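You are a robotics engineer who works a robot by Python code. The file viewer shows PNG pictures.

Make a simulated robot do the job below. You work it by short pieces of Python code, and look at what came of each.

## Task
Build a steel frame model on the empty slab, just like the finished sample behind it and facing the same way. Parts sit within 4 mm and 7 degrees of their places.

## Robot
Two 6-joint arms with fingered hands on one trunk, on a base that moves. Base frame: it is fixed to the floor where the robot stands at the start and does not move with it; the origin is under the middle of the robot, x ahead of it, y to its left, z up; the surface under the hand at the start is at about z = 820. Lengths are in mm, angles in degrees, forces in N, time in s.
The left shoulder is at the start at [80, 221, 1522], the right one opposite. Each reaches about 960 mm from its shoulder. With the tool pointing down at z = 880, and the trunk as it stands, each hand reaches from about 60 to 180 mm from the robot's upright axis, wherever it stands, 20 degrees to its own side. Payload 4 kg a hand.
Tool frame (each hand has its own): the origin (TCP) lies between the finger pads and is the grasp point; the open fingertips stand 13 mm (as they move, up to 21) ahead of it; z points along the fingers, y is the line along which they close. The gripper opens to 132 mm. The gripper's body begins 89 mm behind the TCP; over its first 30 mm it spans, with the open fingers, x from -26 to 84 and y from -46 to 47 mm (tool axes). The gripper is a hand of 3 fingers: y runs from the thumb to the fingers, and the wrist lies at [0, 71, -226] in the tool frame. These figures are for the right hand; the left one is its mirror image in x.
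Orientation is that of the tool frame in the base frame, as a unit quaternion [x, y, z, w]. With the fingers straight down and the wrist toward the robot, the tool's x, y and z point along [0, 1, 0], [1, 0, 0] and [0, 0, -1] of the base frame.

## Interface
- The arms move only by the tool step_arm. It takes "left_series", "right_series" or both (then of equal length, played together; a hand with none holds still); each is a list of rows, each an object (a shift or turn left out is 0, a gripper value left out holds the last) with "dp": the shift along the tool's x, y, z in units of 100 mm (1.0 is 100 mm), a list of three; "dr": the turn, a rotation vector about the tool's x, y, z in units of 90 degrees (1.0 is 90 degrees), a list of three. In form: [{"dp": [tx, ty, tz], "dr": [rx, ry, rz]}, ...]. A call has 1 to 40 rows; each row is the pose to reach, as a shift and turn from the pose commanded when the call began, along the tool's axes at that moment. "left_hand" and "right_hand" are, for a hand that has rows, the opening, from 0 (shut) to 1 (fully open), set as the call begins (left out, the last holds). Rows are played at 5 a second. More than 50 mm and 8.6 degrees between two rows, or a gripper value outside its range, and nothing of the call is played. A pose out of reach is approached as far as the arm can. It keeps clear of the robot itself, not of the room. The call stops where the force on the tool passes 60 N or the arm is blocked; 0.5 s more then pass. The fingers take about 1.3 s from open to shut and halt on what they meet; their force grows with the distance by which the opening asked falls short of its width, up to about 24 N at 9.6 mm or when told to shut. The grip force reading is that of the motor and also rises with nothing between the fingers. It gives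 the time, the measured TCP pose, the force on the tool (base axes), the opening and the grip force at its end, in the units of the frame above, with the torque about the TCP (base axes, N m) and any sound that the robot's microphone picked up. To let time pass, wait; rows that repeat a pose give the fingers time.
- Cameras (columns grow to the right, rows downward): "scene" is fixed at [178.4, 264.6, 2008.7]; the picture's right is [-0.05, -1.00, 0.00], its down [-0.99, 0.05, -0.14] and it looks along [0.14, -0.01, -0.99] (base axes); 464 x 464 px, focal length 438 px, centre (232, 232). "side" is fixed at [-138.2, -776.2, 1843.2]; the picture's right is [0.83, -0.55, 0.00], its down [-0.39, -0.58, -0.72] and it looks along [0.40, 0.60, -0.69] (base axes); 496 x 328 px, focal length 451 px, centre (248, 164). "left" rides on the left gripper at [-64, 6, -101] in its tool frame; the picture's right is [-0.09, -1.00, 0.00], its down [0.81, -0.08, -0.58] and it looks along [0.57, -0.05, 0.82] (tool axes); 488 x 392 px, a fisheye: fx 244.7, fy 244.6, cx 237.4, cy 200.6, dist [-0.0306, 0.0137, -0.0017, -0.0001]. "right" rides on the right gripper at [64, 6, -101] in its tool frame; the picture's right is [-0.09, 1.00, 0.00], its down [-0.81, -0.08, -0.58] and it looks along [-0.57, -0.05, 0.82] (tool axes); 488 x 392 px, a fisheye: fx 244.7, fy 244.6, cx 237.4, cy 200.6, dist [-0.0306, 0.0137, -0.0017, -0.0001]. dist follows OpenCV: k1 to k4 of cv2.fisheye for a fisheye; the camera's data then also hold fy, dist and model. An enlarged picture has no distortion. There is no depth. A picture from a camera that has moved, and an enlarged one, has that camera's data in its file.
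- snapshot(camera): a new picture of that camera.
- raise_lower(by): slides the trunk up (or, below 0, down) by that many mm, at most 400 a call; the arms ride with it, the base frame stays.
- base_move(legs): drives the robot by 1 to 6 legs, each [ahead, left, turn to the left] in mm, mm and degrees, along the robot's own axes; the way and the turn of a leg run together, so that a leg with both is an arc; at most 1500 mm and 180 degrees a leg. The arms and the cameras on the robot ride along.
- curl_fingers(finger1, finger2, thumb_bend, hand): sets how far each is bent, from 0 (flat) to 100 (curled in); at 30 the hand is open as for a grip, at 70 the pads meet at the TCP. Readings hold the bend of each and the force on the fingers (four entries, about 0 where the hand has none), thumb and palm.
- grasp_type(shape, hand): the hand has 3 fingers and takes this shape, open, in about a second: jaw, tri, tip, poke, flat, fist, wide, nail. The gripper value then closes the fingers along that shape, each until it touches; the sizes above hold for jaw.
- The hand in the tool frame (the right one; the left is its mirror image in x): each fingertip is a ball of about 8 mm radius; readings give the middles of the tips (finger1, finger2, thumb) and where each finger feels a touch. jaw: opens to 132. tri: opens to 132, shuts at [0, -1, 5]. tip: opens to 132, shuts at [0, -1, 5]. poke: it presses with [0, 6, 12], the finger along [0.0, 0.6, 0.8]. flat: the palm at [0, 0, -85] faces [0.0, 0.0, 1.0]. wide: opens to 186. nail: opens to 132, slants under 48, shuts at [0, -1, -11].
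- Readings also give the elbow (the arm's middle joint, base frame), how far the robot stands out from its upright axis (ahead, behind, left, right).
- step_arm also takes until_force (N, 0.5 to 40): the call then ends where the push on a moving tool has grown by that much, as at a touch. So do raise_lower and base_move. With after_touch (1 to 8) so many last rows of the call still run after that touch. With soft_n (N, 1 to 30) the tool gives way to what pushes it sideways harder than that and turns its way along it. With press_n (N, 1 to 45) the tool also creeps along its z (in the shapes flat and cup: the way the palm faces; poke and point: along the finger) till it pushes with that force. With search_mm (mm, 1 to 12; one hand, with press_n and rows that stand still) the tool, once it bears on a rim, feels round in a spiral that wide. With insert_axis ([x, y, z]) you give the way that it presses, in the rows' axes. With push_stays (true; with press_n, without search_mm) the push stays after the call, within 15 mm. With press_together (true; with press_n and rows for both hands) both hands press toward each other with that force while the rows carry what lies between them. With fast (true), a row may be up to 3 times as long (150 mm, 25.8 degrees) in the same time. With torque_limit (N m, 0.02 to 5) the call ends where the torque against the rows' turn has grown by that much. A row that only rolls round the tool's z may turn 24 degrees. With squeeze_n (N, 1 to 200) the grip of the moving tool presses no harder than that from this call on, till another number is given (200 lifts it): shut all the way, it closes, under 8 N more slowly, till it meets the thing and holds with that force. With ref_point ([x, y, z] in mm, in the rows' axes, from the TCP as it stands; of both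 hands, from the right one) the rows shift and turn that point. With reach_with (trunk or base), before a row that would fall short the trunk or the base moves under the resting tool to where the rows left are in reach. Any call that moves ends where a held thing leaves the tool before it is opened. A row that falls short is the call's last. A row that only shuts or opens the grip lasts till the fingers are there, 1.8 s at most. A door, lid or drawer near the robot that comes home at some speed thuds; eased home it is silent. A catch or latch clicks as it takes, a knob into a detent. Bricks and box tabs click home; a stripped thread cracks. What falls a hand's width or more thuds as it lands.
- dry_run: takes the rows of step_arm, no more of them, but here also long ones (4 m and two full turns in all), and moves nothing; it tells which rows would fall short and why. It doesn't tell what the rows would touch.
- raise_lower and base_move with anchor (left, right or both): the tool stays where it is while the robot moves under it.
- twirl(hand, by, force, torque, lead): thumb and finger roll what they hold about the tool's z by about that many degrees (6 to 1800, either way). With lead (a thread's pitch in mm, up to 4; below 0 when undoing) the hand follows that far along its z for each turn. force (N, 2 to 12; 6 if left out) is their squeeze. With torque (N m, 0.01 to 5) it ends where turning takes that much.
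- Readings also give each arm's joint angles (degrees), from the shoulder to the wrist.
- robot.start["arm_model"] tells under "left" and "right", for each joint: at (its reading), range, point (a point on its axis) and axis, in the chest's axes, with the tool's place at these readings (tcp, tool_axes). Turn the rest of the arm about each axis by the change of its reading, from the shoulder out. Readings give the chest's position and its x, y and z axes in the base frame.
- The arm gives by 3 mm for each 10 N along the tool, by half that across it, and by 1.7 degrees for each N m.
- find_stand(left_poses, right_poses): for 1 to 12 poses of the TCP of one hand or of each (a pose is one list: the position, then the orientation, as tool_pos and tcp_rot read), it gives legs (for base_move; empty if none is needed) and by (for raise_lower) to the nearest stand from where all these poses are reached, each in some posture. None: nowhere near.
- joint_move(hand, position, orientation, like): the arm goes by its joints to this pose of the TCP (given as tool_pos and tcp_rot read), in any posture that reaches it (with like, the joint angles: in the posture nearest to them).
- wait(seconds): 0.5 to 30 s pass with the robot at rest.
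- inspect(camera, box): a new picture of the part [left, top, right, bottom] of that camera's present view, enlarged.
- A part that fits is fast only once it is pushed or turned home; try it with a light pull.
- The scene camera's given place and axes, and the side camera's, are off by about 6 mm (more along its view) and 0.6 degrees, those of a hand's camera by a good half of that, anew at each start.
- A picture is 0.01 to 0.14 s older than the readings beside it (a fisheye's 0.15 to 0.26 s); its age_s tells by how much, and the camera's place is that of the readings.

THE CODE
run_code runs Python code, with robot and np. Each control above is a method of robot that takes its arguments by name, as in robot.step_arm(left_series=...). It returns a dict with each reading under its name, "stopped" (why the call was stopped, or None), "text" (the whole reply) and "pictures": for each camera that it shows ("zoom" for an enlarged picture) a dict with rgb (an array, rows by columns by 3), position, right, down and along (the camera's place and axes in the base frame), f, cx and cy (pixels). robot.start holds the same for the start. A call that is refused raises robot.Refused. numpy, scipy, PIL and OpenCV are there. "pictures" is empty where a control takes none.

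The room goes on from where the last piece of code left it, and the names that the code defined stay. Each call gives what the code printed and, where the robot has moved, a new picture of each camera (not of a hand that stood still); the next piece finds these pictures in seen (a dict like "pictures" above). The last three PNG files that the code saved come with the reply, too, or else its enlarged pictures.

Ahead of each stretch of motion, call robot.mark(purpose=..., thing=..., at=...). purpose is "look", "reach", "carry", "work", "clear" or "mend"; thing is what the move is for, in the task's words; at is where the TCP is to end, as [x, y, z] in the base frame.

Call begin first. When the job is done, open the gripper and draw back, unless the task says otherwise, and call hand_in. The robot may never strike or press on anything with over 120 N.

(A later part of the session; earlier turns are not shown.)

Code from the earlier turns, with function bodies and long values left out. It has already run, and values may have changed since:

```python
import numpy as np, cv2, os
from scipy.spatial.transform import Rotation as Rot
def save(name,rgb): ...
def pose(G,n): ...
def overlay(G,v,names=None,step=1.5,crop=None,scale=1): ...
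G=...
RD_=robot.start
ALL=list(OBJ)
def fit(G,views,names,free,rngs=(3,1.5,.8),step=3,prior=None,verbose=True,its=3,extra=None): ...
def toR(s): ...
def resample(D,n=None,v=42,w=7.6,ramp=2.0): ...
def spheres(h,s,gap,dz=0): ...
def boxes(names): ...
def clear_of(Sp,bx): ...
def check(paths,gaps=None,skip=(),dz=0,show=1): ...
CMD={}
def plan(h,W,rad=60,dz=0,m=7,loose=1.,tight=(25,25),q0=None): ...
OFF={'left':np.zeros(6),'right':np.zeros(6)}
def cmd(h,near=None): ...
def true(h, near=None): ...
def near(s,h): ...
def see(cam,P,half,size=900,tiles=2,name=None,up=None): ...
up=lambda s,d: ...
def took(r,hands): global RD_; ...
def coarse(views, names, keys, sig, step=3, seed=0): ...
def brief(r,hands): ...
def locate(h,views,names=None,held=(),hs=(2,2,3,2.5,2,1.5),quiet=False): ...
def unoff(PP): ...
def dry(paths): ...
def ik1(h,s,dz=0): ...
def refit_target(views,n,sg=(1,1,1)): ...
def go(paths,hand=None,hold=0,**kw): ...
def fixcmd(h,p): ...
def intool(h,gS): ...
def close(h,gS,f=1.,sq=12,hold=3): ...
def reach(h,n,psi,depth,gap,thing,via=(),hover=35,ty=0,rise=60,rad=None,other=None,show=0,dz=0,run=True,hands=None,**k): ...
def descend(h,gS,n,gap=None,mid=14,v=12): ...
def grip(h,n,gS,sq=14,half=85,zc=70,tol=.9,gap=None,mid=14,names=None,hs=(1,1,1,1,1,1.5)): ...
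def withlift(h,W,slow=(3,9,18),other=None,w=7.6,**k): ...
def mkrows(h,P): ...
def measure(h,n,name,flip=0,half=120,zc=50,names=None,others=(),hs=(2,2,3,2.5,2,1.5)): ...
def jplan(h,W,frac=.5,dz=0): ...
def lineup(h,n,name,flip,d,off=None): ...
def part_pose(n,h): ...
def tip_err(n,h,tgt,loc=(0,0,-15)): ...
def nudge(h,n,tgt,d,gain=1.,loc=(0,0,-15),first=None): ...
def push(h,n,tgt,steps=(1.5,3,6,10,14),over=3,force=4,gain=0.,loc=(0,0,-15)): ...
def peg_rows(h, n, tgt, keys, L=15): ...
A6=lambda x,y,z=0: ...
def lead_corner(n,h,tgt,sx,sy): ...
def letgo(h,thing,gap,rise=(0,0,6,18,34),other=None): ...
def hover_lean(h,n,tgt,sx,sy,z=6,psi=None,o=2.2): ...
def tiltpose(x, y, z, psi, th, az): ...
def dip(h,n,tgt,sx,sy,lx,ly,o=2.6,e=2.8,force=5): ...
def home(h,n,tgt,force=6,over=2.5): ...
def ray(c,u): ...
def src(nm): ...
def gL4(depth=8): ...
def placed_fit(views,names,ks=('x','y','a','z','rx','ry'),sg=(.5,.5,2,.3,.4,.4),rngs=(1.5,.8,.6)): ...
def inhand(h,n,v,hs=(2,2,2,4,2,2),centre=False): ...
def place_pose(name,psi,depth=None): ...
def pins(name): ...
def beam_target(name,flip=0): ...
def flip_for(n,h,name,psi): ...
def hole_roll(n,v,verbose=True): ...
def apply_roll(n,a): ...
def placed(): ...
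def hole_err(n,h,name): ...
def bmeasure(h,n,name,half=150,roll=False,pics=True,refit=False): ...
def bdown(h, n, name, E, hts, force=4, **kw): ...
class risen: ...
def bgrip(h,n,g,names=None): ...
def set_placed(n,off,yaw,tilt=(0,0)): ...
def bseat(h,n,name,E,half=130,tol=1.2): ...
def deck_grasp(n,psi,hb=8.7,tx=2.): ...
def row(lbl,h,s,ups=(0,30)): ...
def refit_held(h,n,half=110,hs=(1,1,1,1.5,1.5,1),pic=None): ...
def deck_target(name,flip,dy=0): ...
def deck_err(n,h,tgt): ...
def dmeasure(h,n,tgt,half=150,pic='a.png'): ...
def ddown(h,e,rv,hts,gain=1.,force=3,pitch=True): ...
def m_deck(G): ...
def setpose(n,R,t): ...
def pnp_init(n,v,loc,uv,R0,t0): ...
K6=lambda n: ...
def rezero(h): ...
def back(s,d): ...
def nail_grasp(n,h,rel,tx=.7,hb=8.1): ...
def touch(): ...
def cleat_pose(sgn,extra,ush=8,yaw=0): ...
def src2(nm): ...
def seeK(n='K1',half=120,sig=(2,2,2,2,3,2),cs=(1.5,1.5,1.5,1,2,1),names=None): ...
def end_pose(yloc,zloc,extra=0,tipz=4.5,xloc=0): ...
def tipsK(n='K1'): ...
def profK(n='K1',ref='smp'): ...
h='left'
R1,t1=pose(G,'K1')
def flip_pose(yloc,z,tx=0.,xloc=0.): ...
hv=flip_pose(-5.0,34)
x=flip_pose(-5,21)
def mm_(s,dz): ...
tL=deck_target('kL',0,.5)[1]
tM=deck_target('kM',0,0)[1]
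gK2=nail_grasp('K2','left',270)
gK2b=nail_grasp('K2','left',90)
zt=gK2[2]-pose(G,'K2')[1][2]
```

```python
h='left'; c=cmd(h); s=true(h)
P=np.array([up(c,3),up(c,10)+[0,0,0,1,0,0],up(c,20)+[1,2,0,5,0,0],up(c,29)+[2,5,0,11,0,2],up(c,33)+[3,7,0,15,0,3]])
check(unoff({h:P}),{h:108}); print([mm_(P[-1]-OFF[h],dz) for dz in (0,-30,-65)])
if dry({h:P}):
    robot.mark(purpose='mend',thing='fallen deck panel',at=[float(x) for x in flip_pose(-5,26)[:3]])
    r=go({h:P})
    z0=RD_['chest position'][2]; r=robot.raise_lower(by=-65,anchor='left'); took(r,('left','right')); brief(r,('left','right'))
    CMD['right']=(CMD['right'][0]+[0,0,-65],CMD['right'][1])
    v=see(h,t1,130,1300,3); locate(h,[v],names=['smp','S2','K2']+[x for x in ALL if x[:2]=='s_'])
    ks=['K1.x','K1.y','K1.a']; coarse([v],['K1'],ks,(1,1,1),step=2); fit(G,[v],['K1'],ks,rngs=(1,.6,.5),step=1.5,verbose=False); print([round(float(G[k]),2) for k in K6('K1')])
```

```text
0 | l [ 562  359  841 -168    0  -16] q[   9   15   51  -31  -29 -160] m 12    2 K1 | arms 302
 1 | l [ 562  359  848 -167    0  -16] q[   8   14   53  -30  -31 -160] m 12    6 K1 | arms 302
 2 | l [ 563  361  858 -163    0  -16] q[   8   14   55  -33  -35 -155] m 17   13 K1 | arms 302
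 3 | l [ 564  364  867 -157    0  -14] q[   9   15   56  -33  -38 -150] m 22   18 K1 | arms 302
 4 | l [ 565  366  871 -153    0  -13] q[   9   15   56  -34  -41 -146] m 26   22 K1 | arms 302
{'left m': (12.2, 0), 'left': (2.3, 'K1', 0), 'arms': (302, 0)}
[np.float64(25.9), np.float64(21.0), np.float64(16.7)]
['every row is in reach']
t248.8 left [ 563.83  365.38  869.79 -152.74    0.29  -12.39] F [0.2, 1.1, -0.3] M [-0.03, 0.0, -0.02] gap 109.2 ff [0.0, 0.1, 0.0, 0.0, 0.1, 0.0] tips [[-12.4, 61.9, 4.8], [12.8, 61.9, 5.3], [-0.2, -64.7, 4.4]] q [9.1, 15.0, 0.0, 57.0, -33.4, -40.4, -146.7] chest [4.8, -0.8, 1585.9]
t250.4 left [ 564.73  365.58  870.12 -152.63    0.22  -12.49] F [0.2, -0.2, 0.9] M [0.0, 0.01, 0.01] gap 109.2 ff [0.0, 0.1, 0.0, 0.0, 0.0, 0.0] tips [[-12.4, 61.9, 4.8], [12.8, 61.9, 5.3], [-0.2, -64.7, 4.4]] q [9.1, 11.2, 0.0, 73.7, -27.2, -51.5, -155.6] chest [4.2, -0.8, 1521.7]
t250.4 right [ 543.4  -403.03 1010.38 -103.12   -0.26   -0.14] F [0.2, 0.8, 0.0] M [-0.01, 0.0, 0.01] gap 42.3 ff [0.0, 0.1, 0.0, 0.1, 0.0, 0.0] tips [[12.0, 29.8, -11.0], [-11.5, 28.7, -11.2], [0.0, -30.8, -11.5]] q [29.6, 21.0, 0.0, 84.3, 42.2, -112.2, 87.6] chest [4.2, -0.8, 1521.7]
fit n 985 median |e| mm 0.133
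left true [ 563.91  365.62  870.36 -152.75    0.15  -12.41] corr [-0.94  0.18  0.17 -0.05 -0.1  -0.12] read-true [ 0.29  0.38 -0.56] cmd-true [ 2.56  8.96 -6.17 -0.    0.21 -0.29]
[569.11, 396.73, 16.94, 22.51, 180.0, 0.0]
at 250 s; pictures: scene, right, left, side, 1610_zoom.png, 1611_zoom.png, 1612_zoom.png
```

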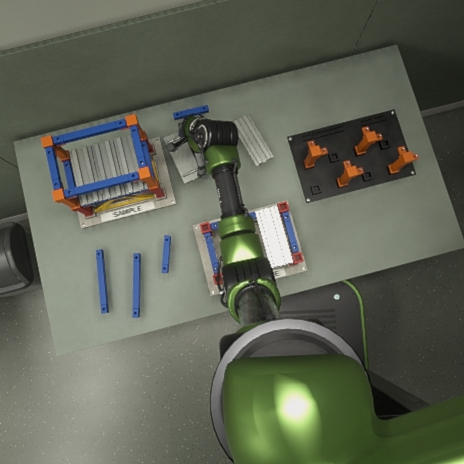

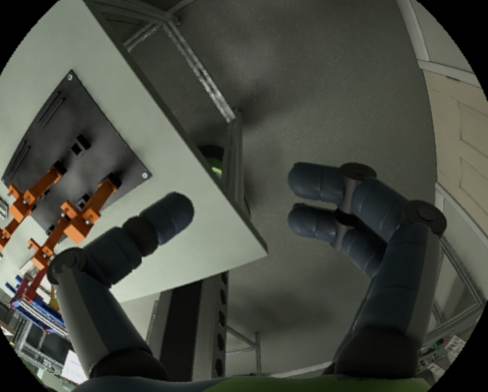

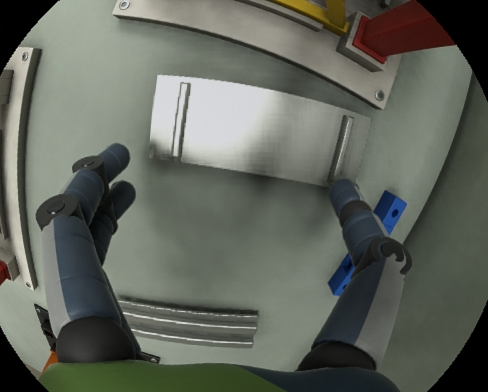

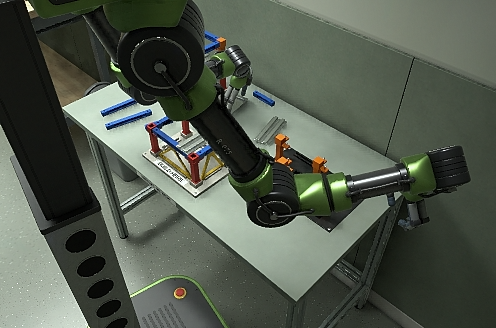

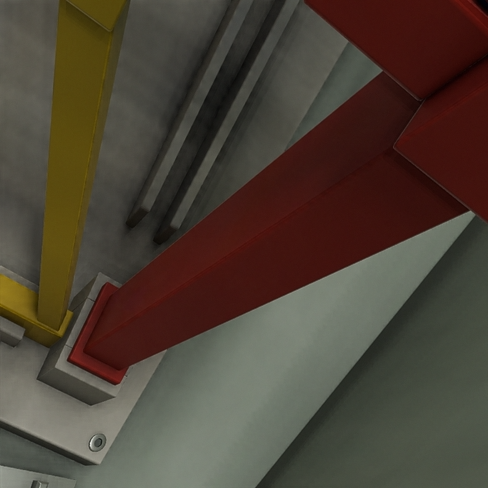

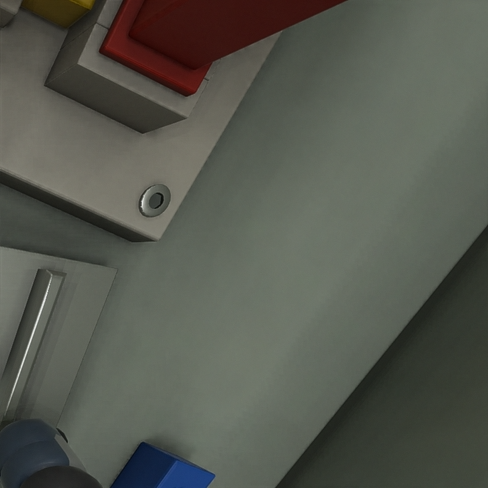

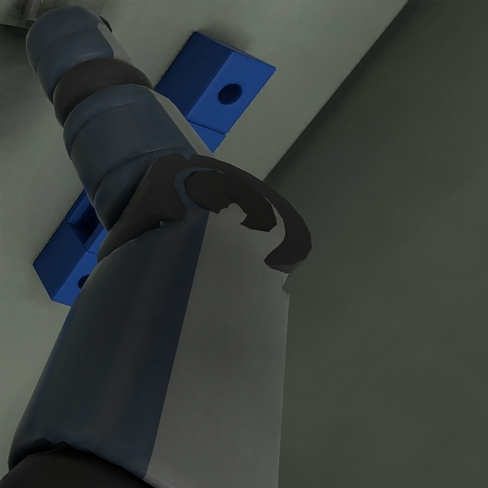

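```python
h='left'; s=true(h); CMD[h]=(s[:3].copy(),CMD[h][1]); OFF[h]=cmd(h,s[3])-s
R1,t1=pose(G,'K1'); aK=G['K1.a']
hv=flip_pose(-2,36,0.5)
D=plan(h,[s,np.r_[s[:2]+(hv-s)[:2]*.45,868,s[3]+(hv[3]-s[3])*.7,0,-2],hv]); P=resample(D,ramp=2); print(len(P))
check({h:P[:3]},{h:100},show=1); check({h:P[3:]},{h:55},show=2)
if dry({h:P+OFF[h]}):
    r=go({h:P+OFF[h]},hand={h:50/186})
    def seeFlat(half=120):
        v=see(h,pose(G,'K1')[1],half,1300,3); locate(h,[v],names=['smp','S2','K2']+[x for x in ALL if x[:2]=='s_'])
        ks=['K1.x','K1.y','K1.a']; coarse([v],['K1'],ks,(1,1,1),step=2); fit(G,[v],['K1'],ks,rngs=(1,.6,.5),step=1.5,verbose=False); print([round(float(G[k]),2) for k in K6('K1')])
        save('a.png',overlay(G,v,['K1','smp'],step=4)); return v
    v=seeFlat(); tipsK()
```

```text
14
 0 | l [ 564  366  870 -151    0  -12] q[   9   12   73  -28  -52 -153] m 19   22 K1 | arms 302
 1 | l [ 564  367  870 -146    0  -11] q[   9   13   72  -30  -54 -147] m 25   22 K1 | arms 302
 2 | l [ 564  369  870 -139    0  -10] q[   9   14   70  -33  -57 -140] m 32   22 K1 | arms 302
{'left m': (18.6, 0), 'left': (22.3, 'K1', 1), 'arms': (302, 0)}
 0 | l [ 565  371  870 -132    0   -9] q[   9   15   69  -35  -60 -132] m 40   22 K1 | arms 302
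 2 | l [ 565  374  869 -117    0   -6] q[  10   17   66  -38  -66 -118] m 45   22 K1 | arms 302
 4 | l [ 566  378  868 -103    0   -4] q[  10   19   63  -40  -72 -105] m 43   23 K1 | arms 302
 6 | l [566 384 866 -89   0  -2] q[ 11  21  59 -41 -78 -92] m 37   23 s_rBR | arms 302
 8 | l [568 393 859 -75   0  -1] q[ 12  25  52 -40 -83 -80] m 32   10 s_yR | arms 302
10 | l [568 399 856 -67   0   0] q[ 13  27  48 -39 -85 -73] m 30    6 s_yR | arms 302
{'left m': (30.0, 10), 'left': (6.5, 's_yR', 10), 'arms': (302, 0)}
['every row is in reach']
t253.8 left [567.95 398.73 854.6  -67.36   0.73   0.06] F [-0.8, 0.0, 0.3] M [-0.01, -0.03, -0.01] gap 49.6 ff [0.1, 0.0, 0.0, 0.0, 0.0, 0.0] tips [[-12.5, 32.8, 4.2], [11.7, 32.8, 4.9], [0.4, -34.3, 4.4]] q [12.8, 26.7, 0.0, 49.2, -38.8, -85.1, -73.5] chest [4.5, -0.6, 1521.7]
fit n 545 median |e| mm 0.125
left true [568.25 398.41 854.74 -67.52   0.74   0.09] corr [ 0.15 -0.16  0.11  0.   -0.04 -0.16] read-true [-0.55  1.09 -0.54] cmd-true [ 0.1   0.17  1.26  0.03 -0.03 -0.38]
[569.32, 396.68, 16.94, 22.62, 180.0, 0.0]
[569.26 363.27 850.94] [-12.9   30.82 -13.94]
[591.63 372.52 850.28] [ 11.3   30.88 -13.28]
[555.53 430.2  849.9 ] [  0.16 -36.25 -12.9 ]
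at 254 s; pictures: scene, left, side, a.png
```

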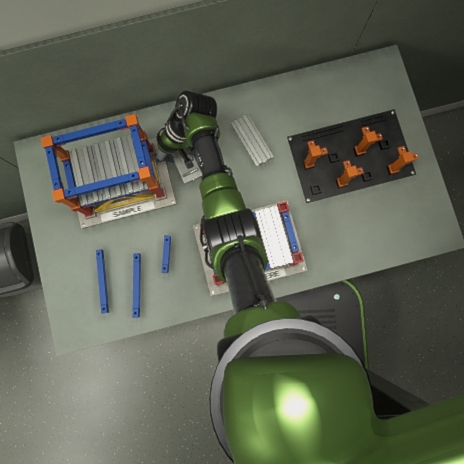

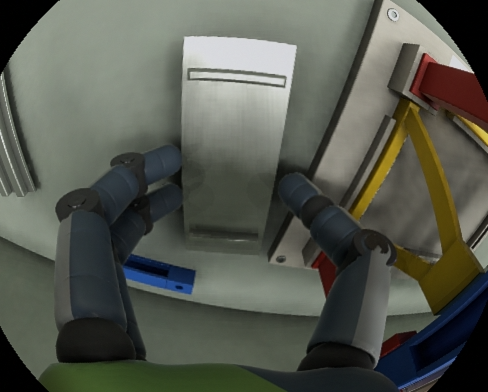

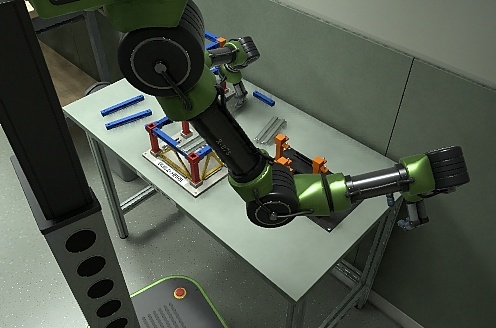

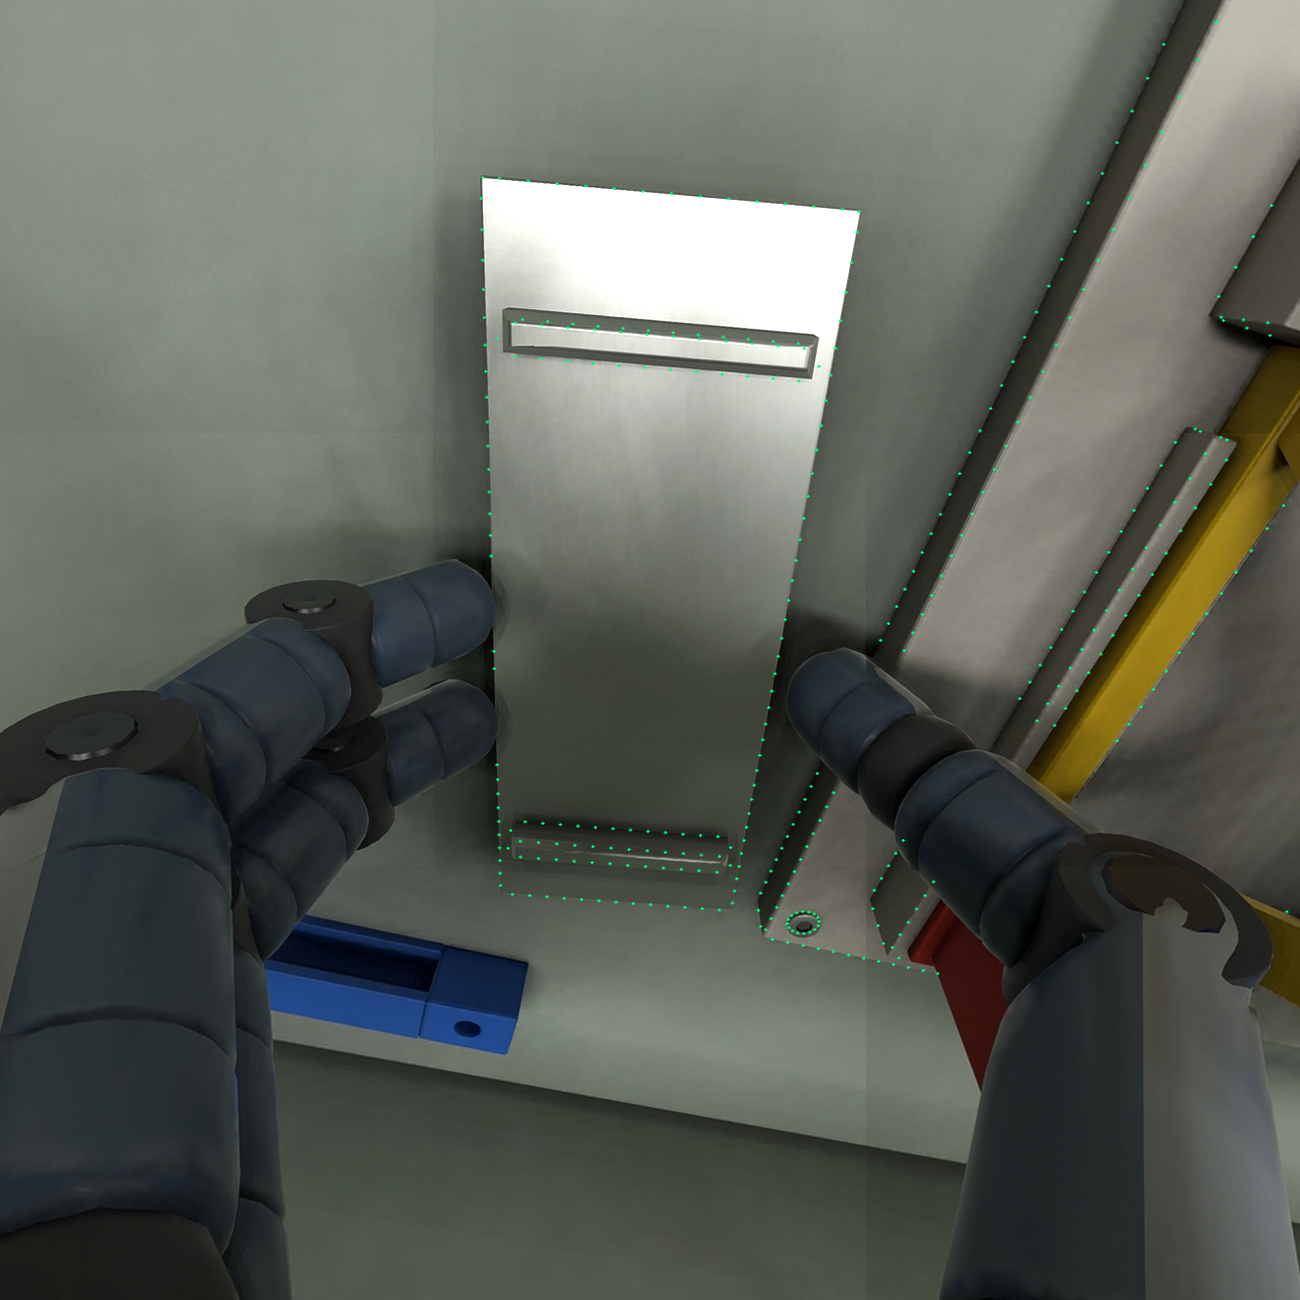

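```python
h='left'; R1,t1=pose(G,'K1'); aK=G['K1.a']
P=np.array([flip_pose(y,z,0.5)+OFF[h] for y,z in ((-4,32),(-5.4,28.5),(-5.4,26),(-4,24.3),(-2.4,22.7),(-1.2,21.6))])
r=go({h:P},until_force=4); touch()
def tilt_pose(th,shift=0):
    piv=t1+R1@[0,19.2,17]+R1[:,1]*shift; Rr=Rot.from_rotvec(np.radians(th)*R1[:,0]).as_matrix(); return Rr@R1,piv+Rr@(t1-(t1+R1@[0,19.2,17]))
print(tilt_pose(28)[1]+tilt_pose(28)[0]@[0,-27.8,6.1])
v=see(h,t1,110,1300,3); locate(h,[v],names=['smp','S2','K2']+[x for x in ALL if x[:2]=='s_'])
setpose('K1',*tilt_pose(28)); save('a.png',overlay(G,v,['K1','smp'],step=4))
```

```text
t255.7 left [570.25 398.11 841.95 -67.36   0.75  -0.07] F [0.3, 0.1, -0.1] M [-0.05, 0.03, -0.04] gap 49.7 ff [0.3, 0.4, 0.0, 0.0, 0.4, 0.1] tips [[-12.5, 32.8, 4.2], [11.7, 32.8, 4.9], [0.4, -34.3, 4.4]] q [12.6, 28.4, 0.0, 44.0, -39.0, -82.5, -71.2] chest [4.4, -0.6, 1521.7]
['left_touch: [[-11.1, 28.4, 11.1], -, [0.3, -27.9, 10.3]]']
[562.72 412.54 851.69]
fit n 482 median |e| mm 0.100
left true [569.63 397.42 842.23 -67.42   0.77  -0.05] corr [-0.69 -0.61  0.26 -0.01 -0.03 -0.06] read-true [ 0.77  0.58 -0.73] cmd-true [-0.67  0.53  0.63  0.06 -0.3  -0.33]
at 256 s; pictures: scene, left, side, a.png
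```

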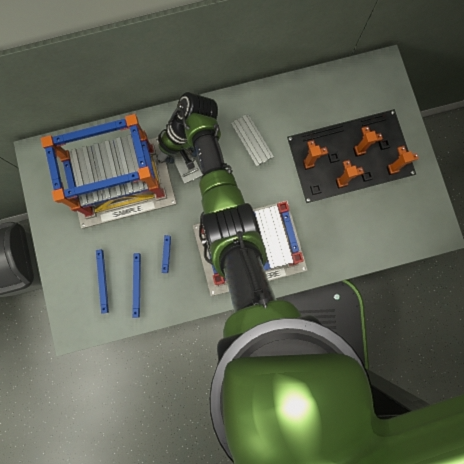

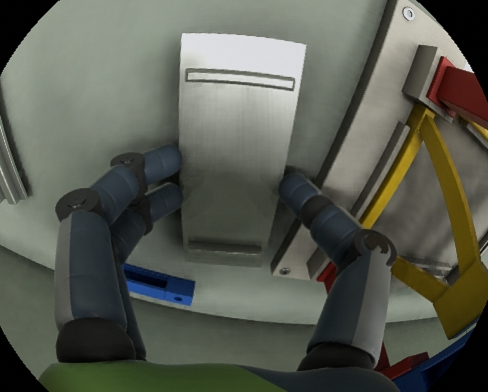

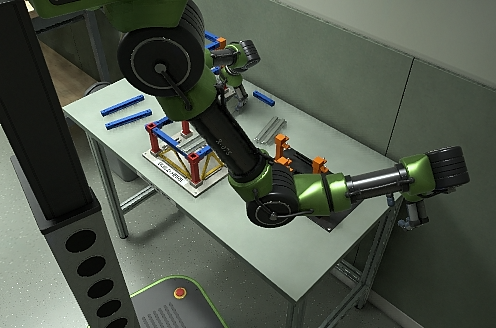

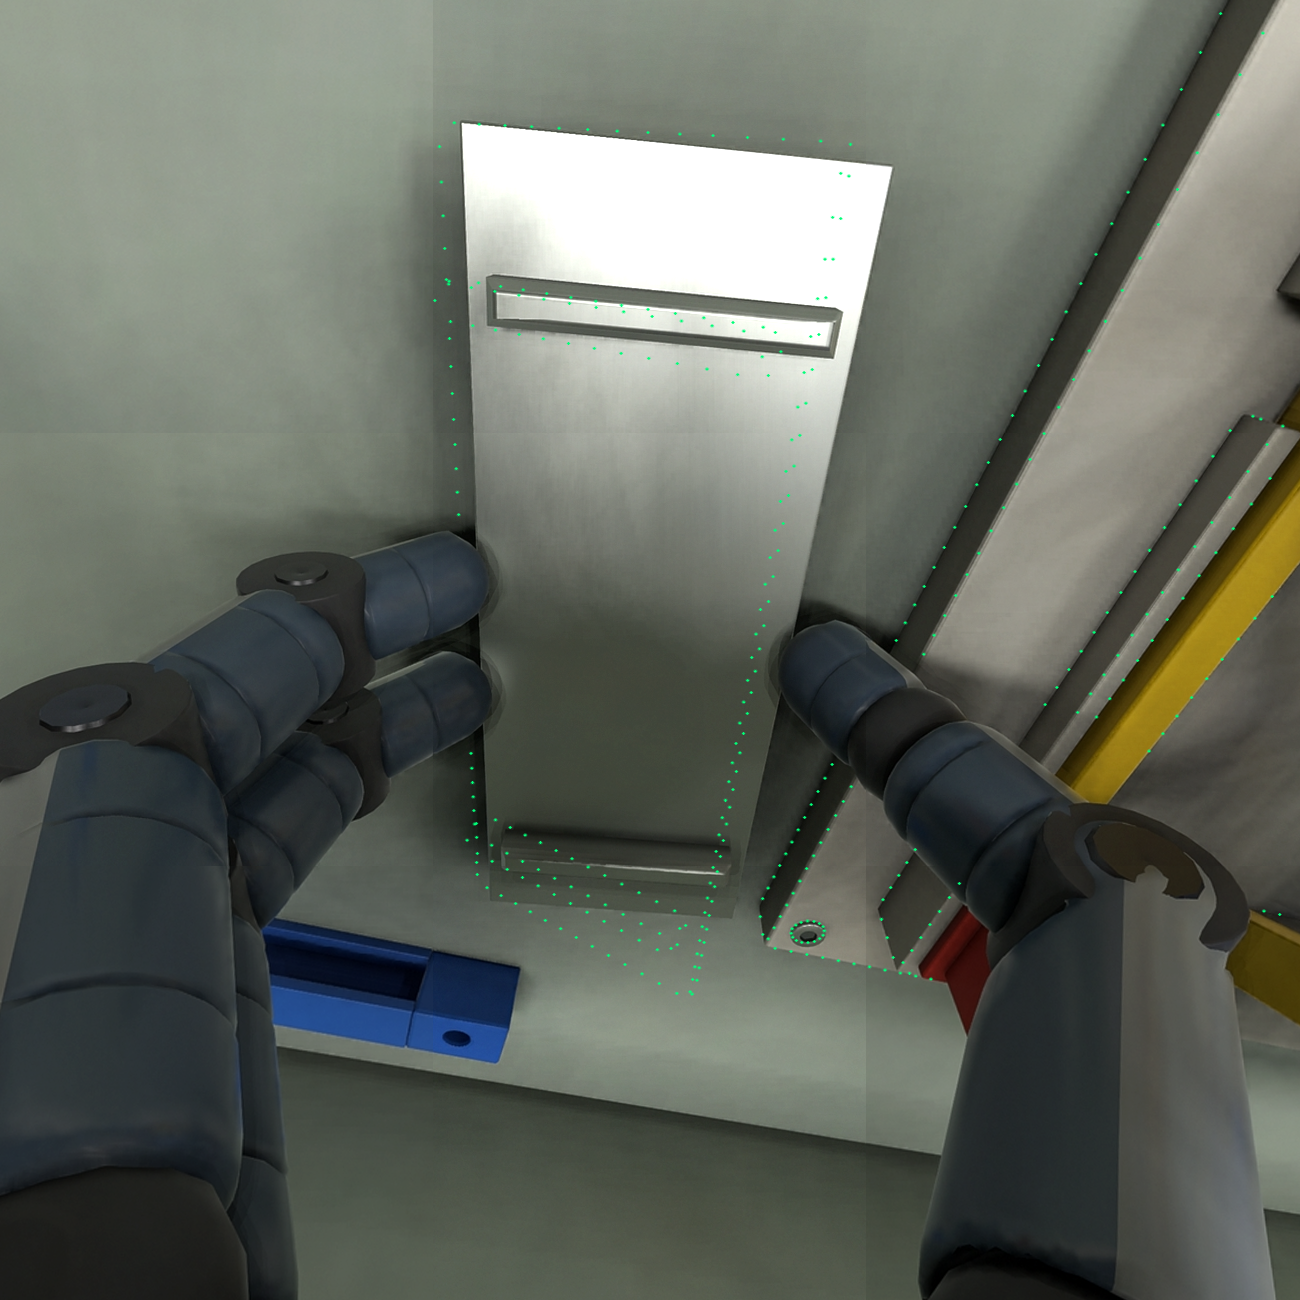

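```python
h='left'; setpose('K1',R1,t1); ks=['K1.x','K1.y','K1.a']; coarse([v],['K1'],ks,(1,1,1),step=2); fit(G,[v],['K1'],ks,rngs=(1,.6,.5),step=1.5,verbose=False); print([round(float(G[k]),2) for k in K6('K1')])
R1,t1=pose(G,'K1'); aK=G['K1.a']; tipsK()
P=np.array([flip_pose(y,z,0.0,x) for y,z,x in ((-1,26,-1),(-3.5,29.5,-6),(-7,29.5,-12),(-8,28.5,-15))])
check({h:np.r_[P,[flip_pose(-8,25,0,-15),flip_pose(-4,21,0,-15)]]},{h:50},skip=('K1',))
sp=spheres(h,P[-1],50)
for n in('smp','s_yR','s_1R','s_rBR','s_rFR'): print(n,clear_of(sp,boxes([n])))
```

```text
[569.47, 396.71, 16.94, 22.6, 180.0, 0.0]
[570.7  362.29 838.48] [-12.09  32.25  -1.48]
[593.05 371.57 837.76] [12.11 32.27 -0.76]
[556.85 429.19 837.38] [  0.84 -34.84  -0.38]
 0 | l [568 397 846 -67   0   0] q[ 12  28  45 -39 -83 -71] m 32    9 s_yR | arms 302
 1 | l [563 398 850 -67   0   0] q[ 12  26  48 -39 -85 -72] m 30    8 s_yR | arms 302
 2 | l [556 399 850 -67   0   0] q[ 13  25  51 -39 -85 -73] m 30    9 s_yR | arms 302
 3 | l [553 398 848 -67   0   0] q[ 13  24  51 -39 -85 -73] m 30   10 smp | arms 302
 4 | l [553 398 845 -67   0   0] q[ 13  25  50 -39 -85 -73] m 30    7 smp | arms 302
 5 | l [554 395 841 -67   0   0] q[ 12  25  49 -39 -84 -72] m 31    8 table | arms 302
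{'left m': (29.7, 3), 'left': (7.3, 'smp', 4), 'arms': (302, 0)}
smp (np.float64(9.69957376605543), 'smp')
s_yR (np.float64(10.231506135437076), 's_yR')
s_1R (np.float64(15.536657144397395), 'table')
s_rBR (np.float64(15.536657144397395), 'table')
s_rFR (np.float64(15.536657144397395), 'table')
at 256 s; pictures: none, as the robot has not moved
```

```python
r=go({h:P+OFF[h]}); touch(); v=seeFlat(110); tipsK()
```

```text
t256.8 left [551.77 399.27 847.55 -67.37   0.08  -0.22] F [0.3, 0.4, -0.1] M [-0.05, -0.01, -0.01] gap 49.7 ff [0.0, 0.1, 0.1, 0.0, 0.0, 0.0] tips [[-12.5, 32.8, 4.2], [11.7, 32.8, 4.9], [0.4, -34.3, 4.4]] q [12.7, 24.1, 0.0, 51.9, -39.4, -85.6, -73.7] chest [4.3, -0.5, 1521.7]
[]
fit n 446 median |e| mm 0.093
left true [553.84 397.74 848.52 -67.45   0.05  -0.24] corr [ 2.09 -1.5   0.99  0.02  0.03 -0.07] read-true [-1.24  0.76 -0.62] cmd-true [-1.97  1.11  0.6   0.11 -0.35 -0.1 ]
[569.31, 396.8, 16.94, 22.55, 180.0, 0.0]
[554.87 362.65 844.4 ] [-26.44  26.    -7.4 ]
[577.21 371.93 843.61] [-2.24 26.   -6.61]
[541.04 429.56 844.09] [-13.54 -41.1   -7.09]
at 257 s; pictures: scene, left, side, a.png
```

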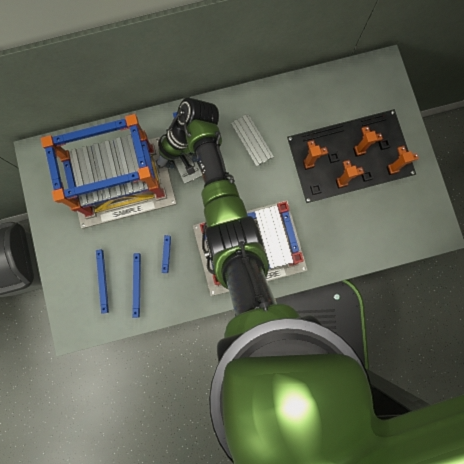

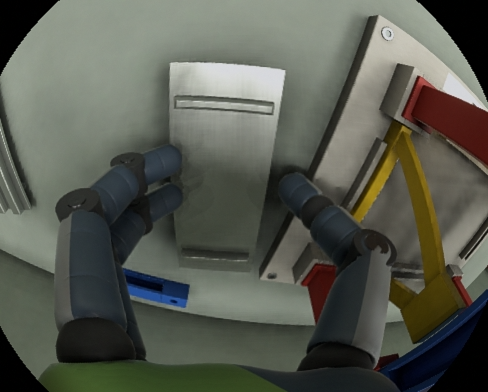

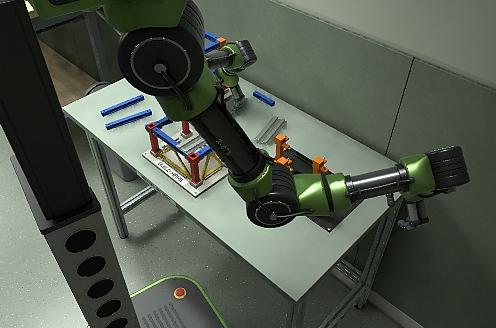

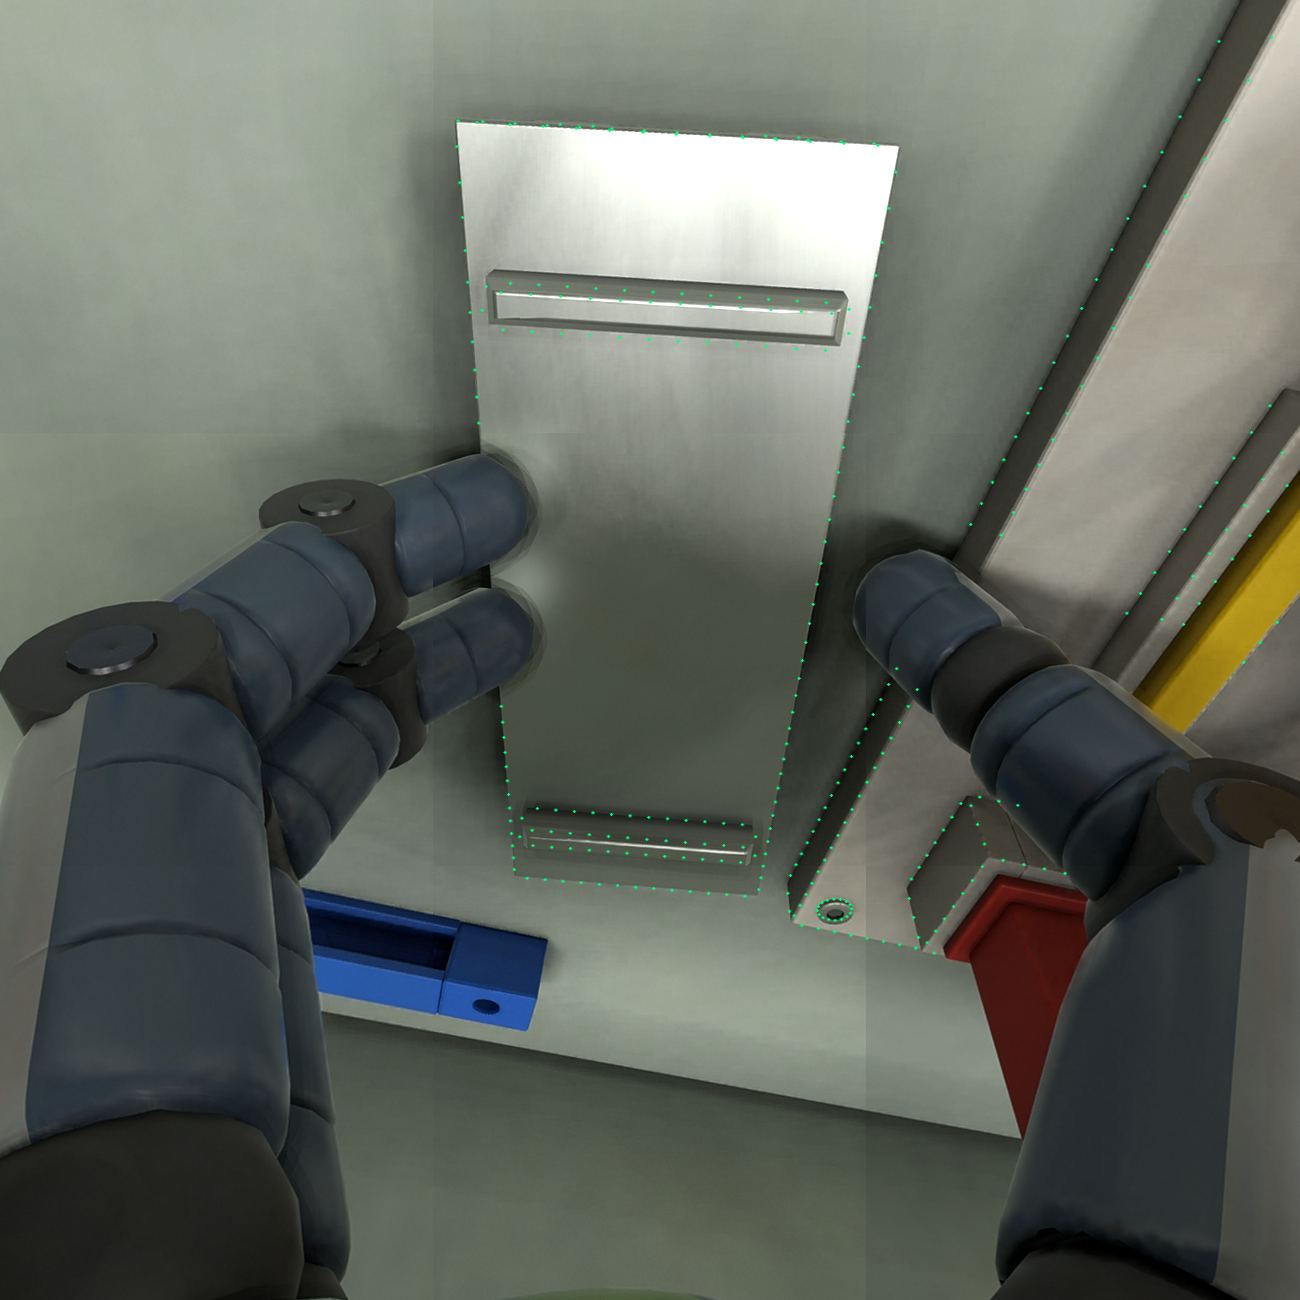

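```python
c=cmd(h); R1,t1=pose(G,'K1'); ey=np.r_[R1[:,1],0,0,0]
P=np.array([up(c,-dz)+ey*dy for dy,dz in ((0,2),(0,4),(.8,5.5),(2,6.7),(3,7.5))])
r=go({h:P},until_force=4); touch()
v=see(h,t1,110,1300,3); locate(h,[v],names=['smp','S2','K2']+[x for x in ALL if x[:2]=='s_'])
setpose('K1',*tilt_pose(25)); save('a.png',overlay(G,v,['K1','smp'],step=4))
```

```text
t258.1 left [551.99 399.   846.63 -67.37   0.26  -0.22] F [0.2, -0.5, 2.5] M [-0.14, -0.04, 0.04] gap 50.3 ff [1.0, 1.3, 0.1, 0.0, 0.1, 0.1] tips [[-12.5, 32.8, 4.2], [12.0, 34.4, 4.5], [0.4, -34.3, 4.4]] q [13.0, 24.3, 0.0, 51.2, -39.3, -85.0, -73.6] chest [4.3, -0.8, 1521.7]
  >> stopped in row 4 (left hand): the force on the tool changed by as much as was asked; the commanded pose now lies on the row's line, as far along as the tool got []
['left_touch: [[-8.8, 34.0, 13.5], [14.3, 34.1, 13.5], -]']
fit n 462 median |e| mm 0.096
left true [552.17 398.31 845.67 -67.42   0.23  -0.27] corr [ 0.26 -0.65 -0.91  0.01  0.06 -0.05] read-true [ 0.33  0.99 -0.87] cmd-true [-0.3   0.55  0.58  0.08 -0.53 -0.06]
at 258 s; pictures: scene, side, a.png
```

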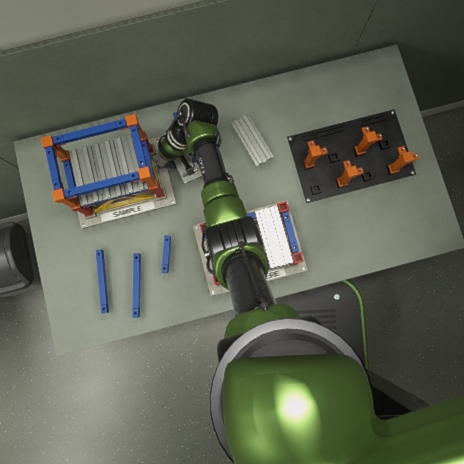

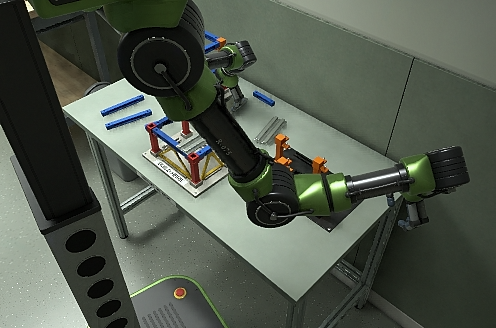

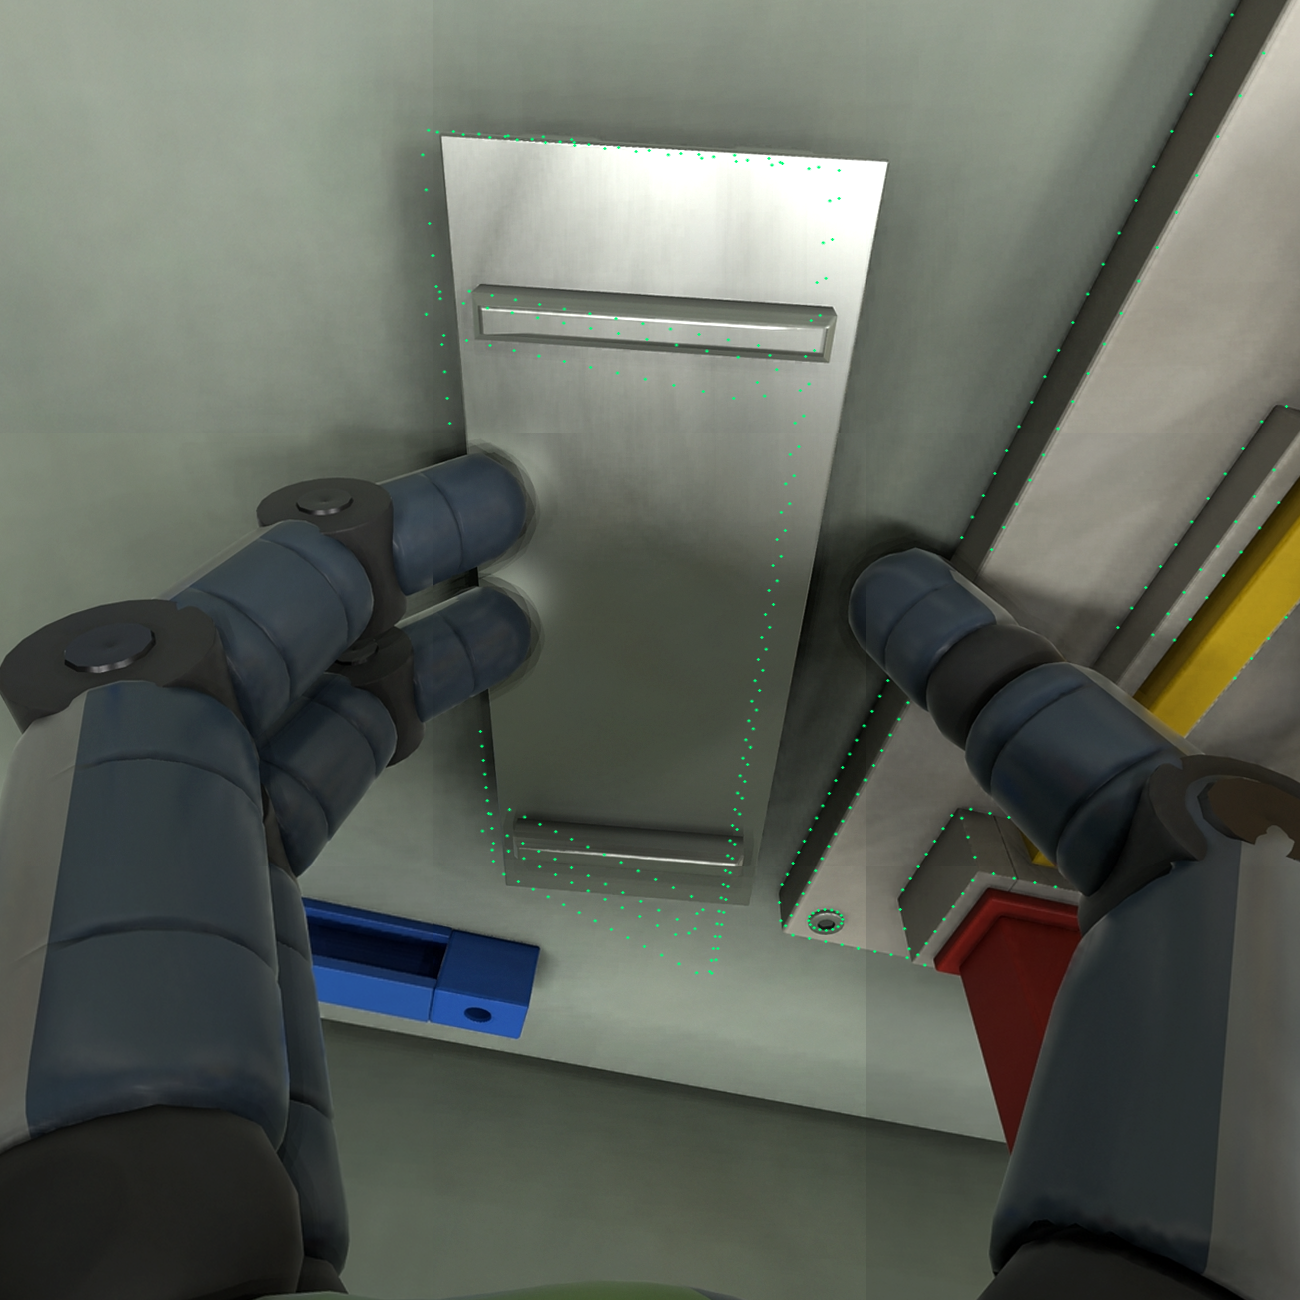

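```python
c=cmd(h); setpose('K1',R1,t1); tipsK()
P=np.array([up(c,-dz)+ey*dy for dy,dz in ((1.5,.3),(3,1.5),(4.3,2.9),(5.2,4.0))])
r=go({h:P},until_force=6); touch()
v=see(h,t1,110,1300,3); locate(h,[v],names=['smp','S2','K2']+[x for x in ALL if x[:2]=='s_'])
setpose('K1',*tilt_pose(25)); save('a.png',overlay(G,v,['K1','smp'],step=4))
```

```text
[553.21 363.2  841.66] [-27.75  24.86  -4.66]
[576.45 371.13 841.26] [-3.25 26.45 -4.26]
[539.36 430.11 841.13] [-14.89 -42.25  -4.13]
t259.4 left [552.02 393.99 842.23 -67.43   0.16  -0.23] F [0.9, -0.3, 2.7] M [-0.07, -0.06, 0.04] gap 49.5 ff [0.0, 2.3, 0.0, 0.0, 0.0, 0.0] tips [[-12.5, 32.8, 4.2], [11.3, 32.3, 5.2], [0.4, -34.3, 4.4]] q [12.4, 24.6, 0.0, 50.0, -39.2, -84.6, -72.5] chest [4.6, -0.8, 1521.7]
['left_touch: [-, [13.6, 33.7, 14.2], -]']
fit n 431 median |e| mm 0.096
left true [553.19 393.63 841.92 -67.43   0.16  -0.18] corr [ 1.07 -0.39 -0.36  0.01 -0.06  0.  ] read-true [ 0.31  1.17 -0.52] cmd-true [ 0.68  0.43  0.33  0.09 -0.46 -0.16]
at 260 s; pictures: scene, left, side, a.png
```

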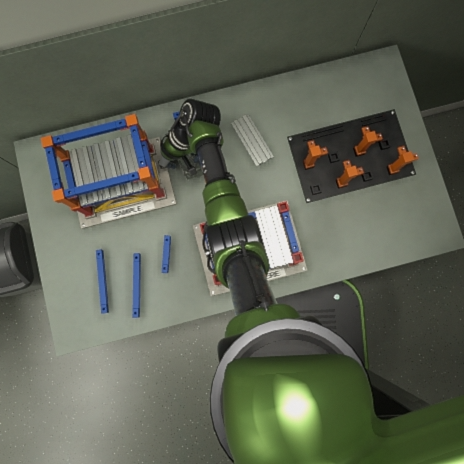

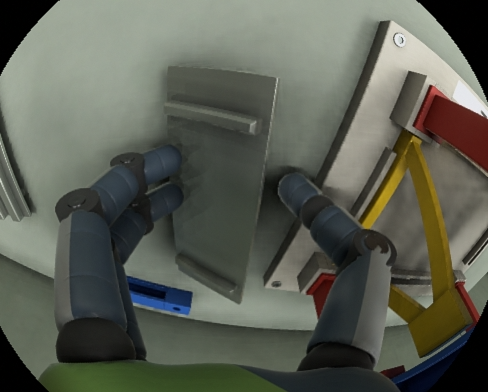

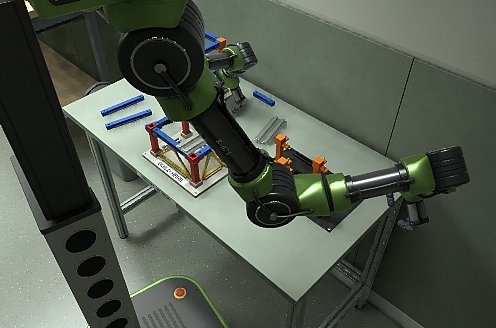

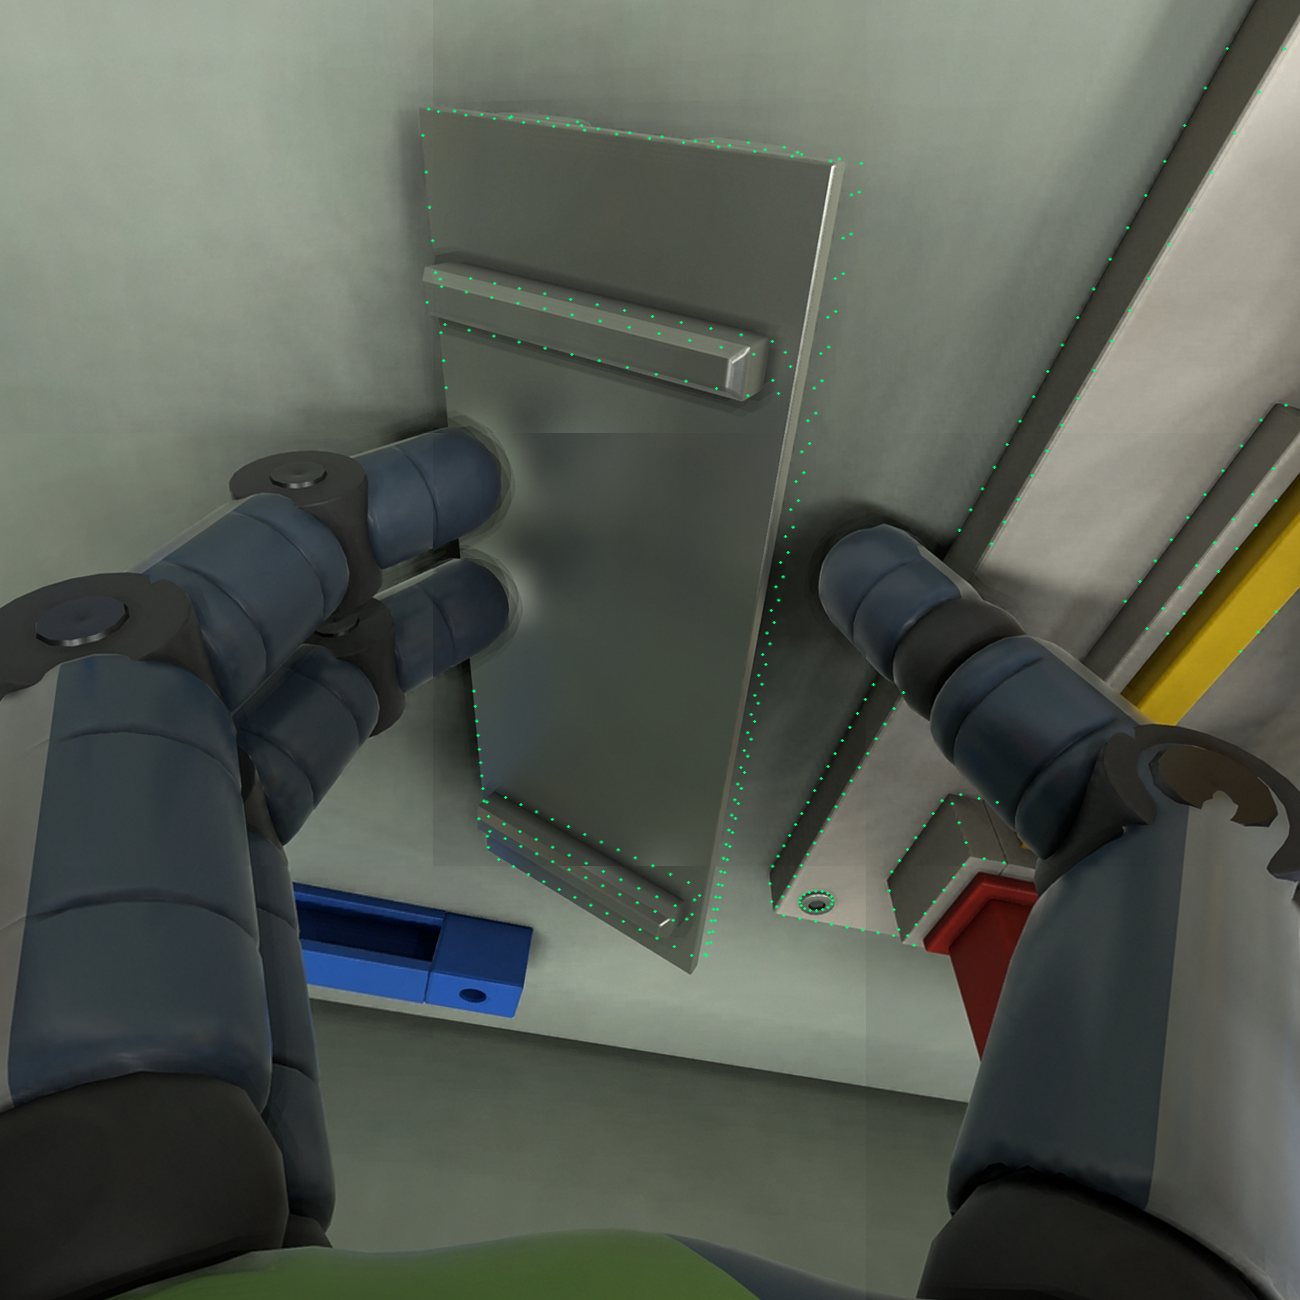

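```python
def fit_tilt(v,th0,sh0=0,cs=(1,1,1,1,3,.3)):
    setpose('K1',*tilt_pose(th0,sh0)); ks=K6('K1'); pr={k:(G[k],s) for k,s in zip(ks,(2,2,2,2,5,1))}
    coarse([v],['K1'],ks,cs,step=2); fit(G,[v],['K1'],ks,rngs=(1,.6,.5),step=1.5,prior=pr,verbose=False); print([round(float(G[k]),2) for k in ks])
    save('a.png',overlay(G,v,['K1','smp'],step=4))
def side_view():
    # X: from the first pivot toward the thumb; Z: height over the table
    piv=t1+R1@[0,19.2,17]; f=lambda w:np.round([-(w-piv)@R1[:,1],w[2]-820],1).tolist(); R,t=pose(G,'K1'); s=true(h)
    print('panel',[f(t+R@[-14,y,z]) for y,z in ((27.8,6.1),(27.8,9.2),(19.2,17),(-19.2,17),(-27.8,9.2))],'tips',[f(s[:3]+toR(s)@np.array(tp)) for tp in RD_[h+'_fingertips']])
fit_tilt(v,28); side_view()
c=cmd(h); nl=np.array([0,33,14.5]); w=c[:3]+toR(c)@nl; P=[]
for dy,dz,tx in ((.6,.6,.7),(1.1,1.3,1.4),(1.4,1.9,2.)):
    e=c.copy(); e[4]+=tx; e[:3]=w+R1[:,1]*dy-[0,0,dz]-toR(e)@nl; P.append(e)
r=go({h:np.array(P)},until_force=5); touch()
v=see(h,t1,110,1300,3); locate(h,[v],names=['smp','S2','K2']+[x for x in ALL if x[:2]=='s_']); fit_tilt(v,36); side_view()
```

```text
[573.64, 386.52, 24.04, 22.57, -149.88, -0.13]
panel [[-12.9, 4.8], [-11.4, 2.2], [-0.0, -0.3], [33.2, 19.0], [36.7, 30.1]] tips [[-10.4, 17.9], [-9.9, 16.8], [56.7, 17.4]]
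t261.1 left [553.01 394.25 837.79 -67.44   1.97  -0.33] F [1.5, -1.7, 3.3] M [-0.13, -0.03, -0.07] gap 50.1 ff [1.3, 1.8, 0.0, 0.1, 0.1, 0.1] tips [[-11.5, 33.8, 4.6], [12.0, 34.2, 6.4], [0.4, -34.3, 4.4]] q [13.1, 24.5, 0.0, 49.9, -37.7, -83.6, -73.2] chest [4.1, -1.1, 1521.7]
['left_touch: [[-10.2, 31.1, 11.5], [13.1, 32.2, 13.3], -]']
fit n 404 median |e| mm 0.086
left true [552.78 393.23 838.56 -67.39   1.96  -0.27] corr [-0.29 -1.14  0.71  0.03 -0.05  0.05] read-true [ 0.62 -0.13  0.14] cmd-true [ 1.43 -0.01  0.64  0.05 -0.25 -0.06]
[575.03, 384.3, 24.14, 22.33, -143.64, -0.01]
panel [[-13.3, 2.8], [-11.4, 0.3], [0.1, -0.9], [31.1, 21.9], [33.4, 33.3]] tips [[-11.7, 15.2], [-12.2, 13.3], [56.4, 13.0]]
at 261 s; pictures: scene, left, side, a.png
```

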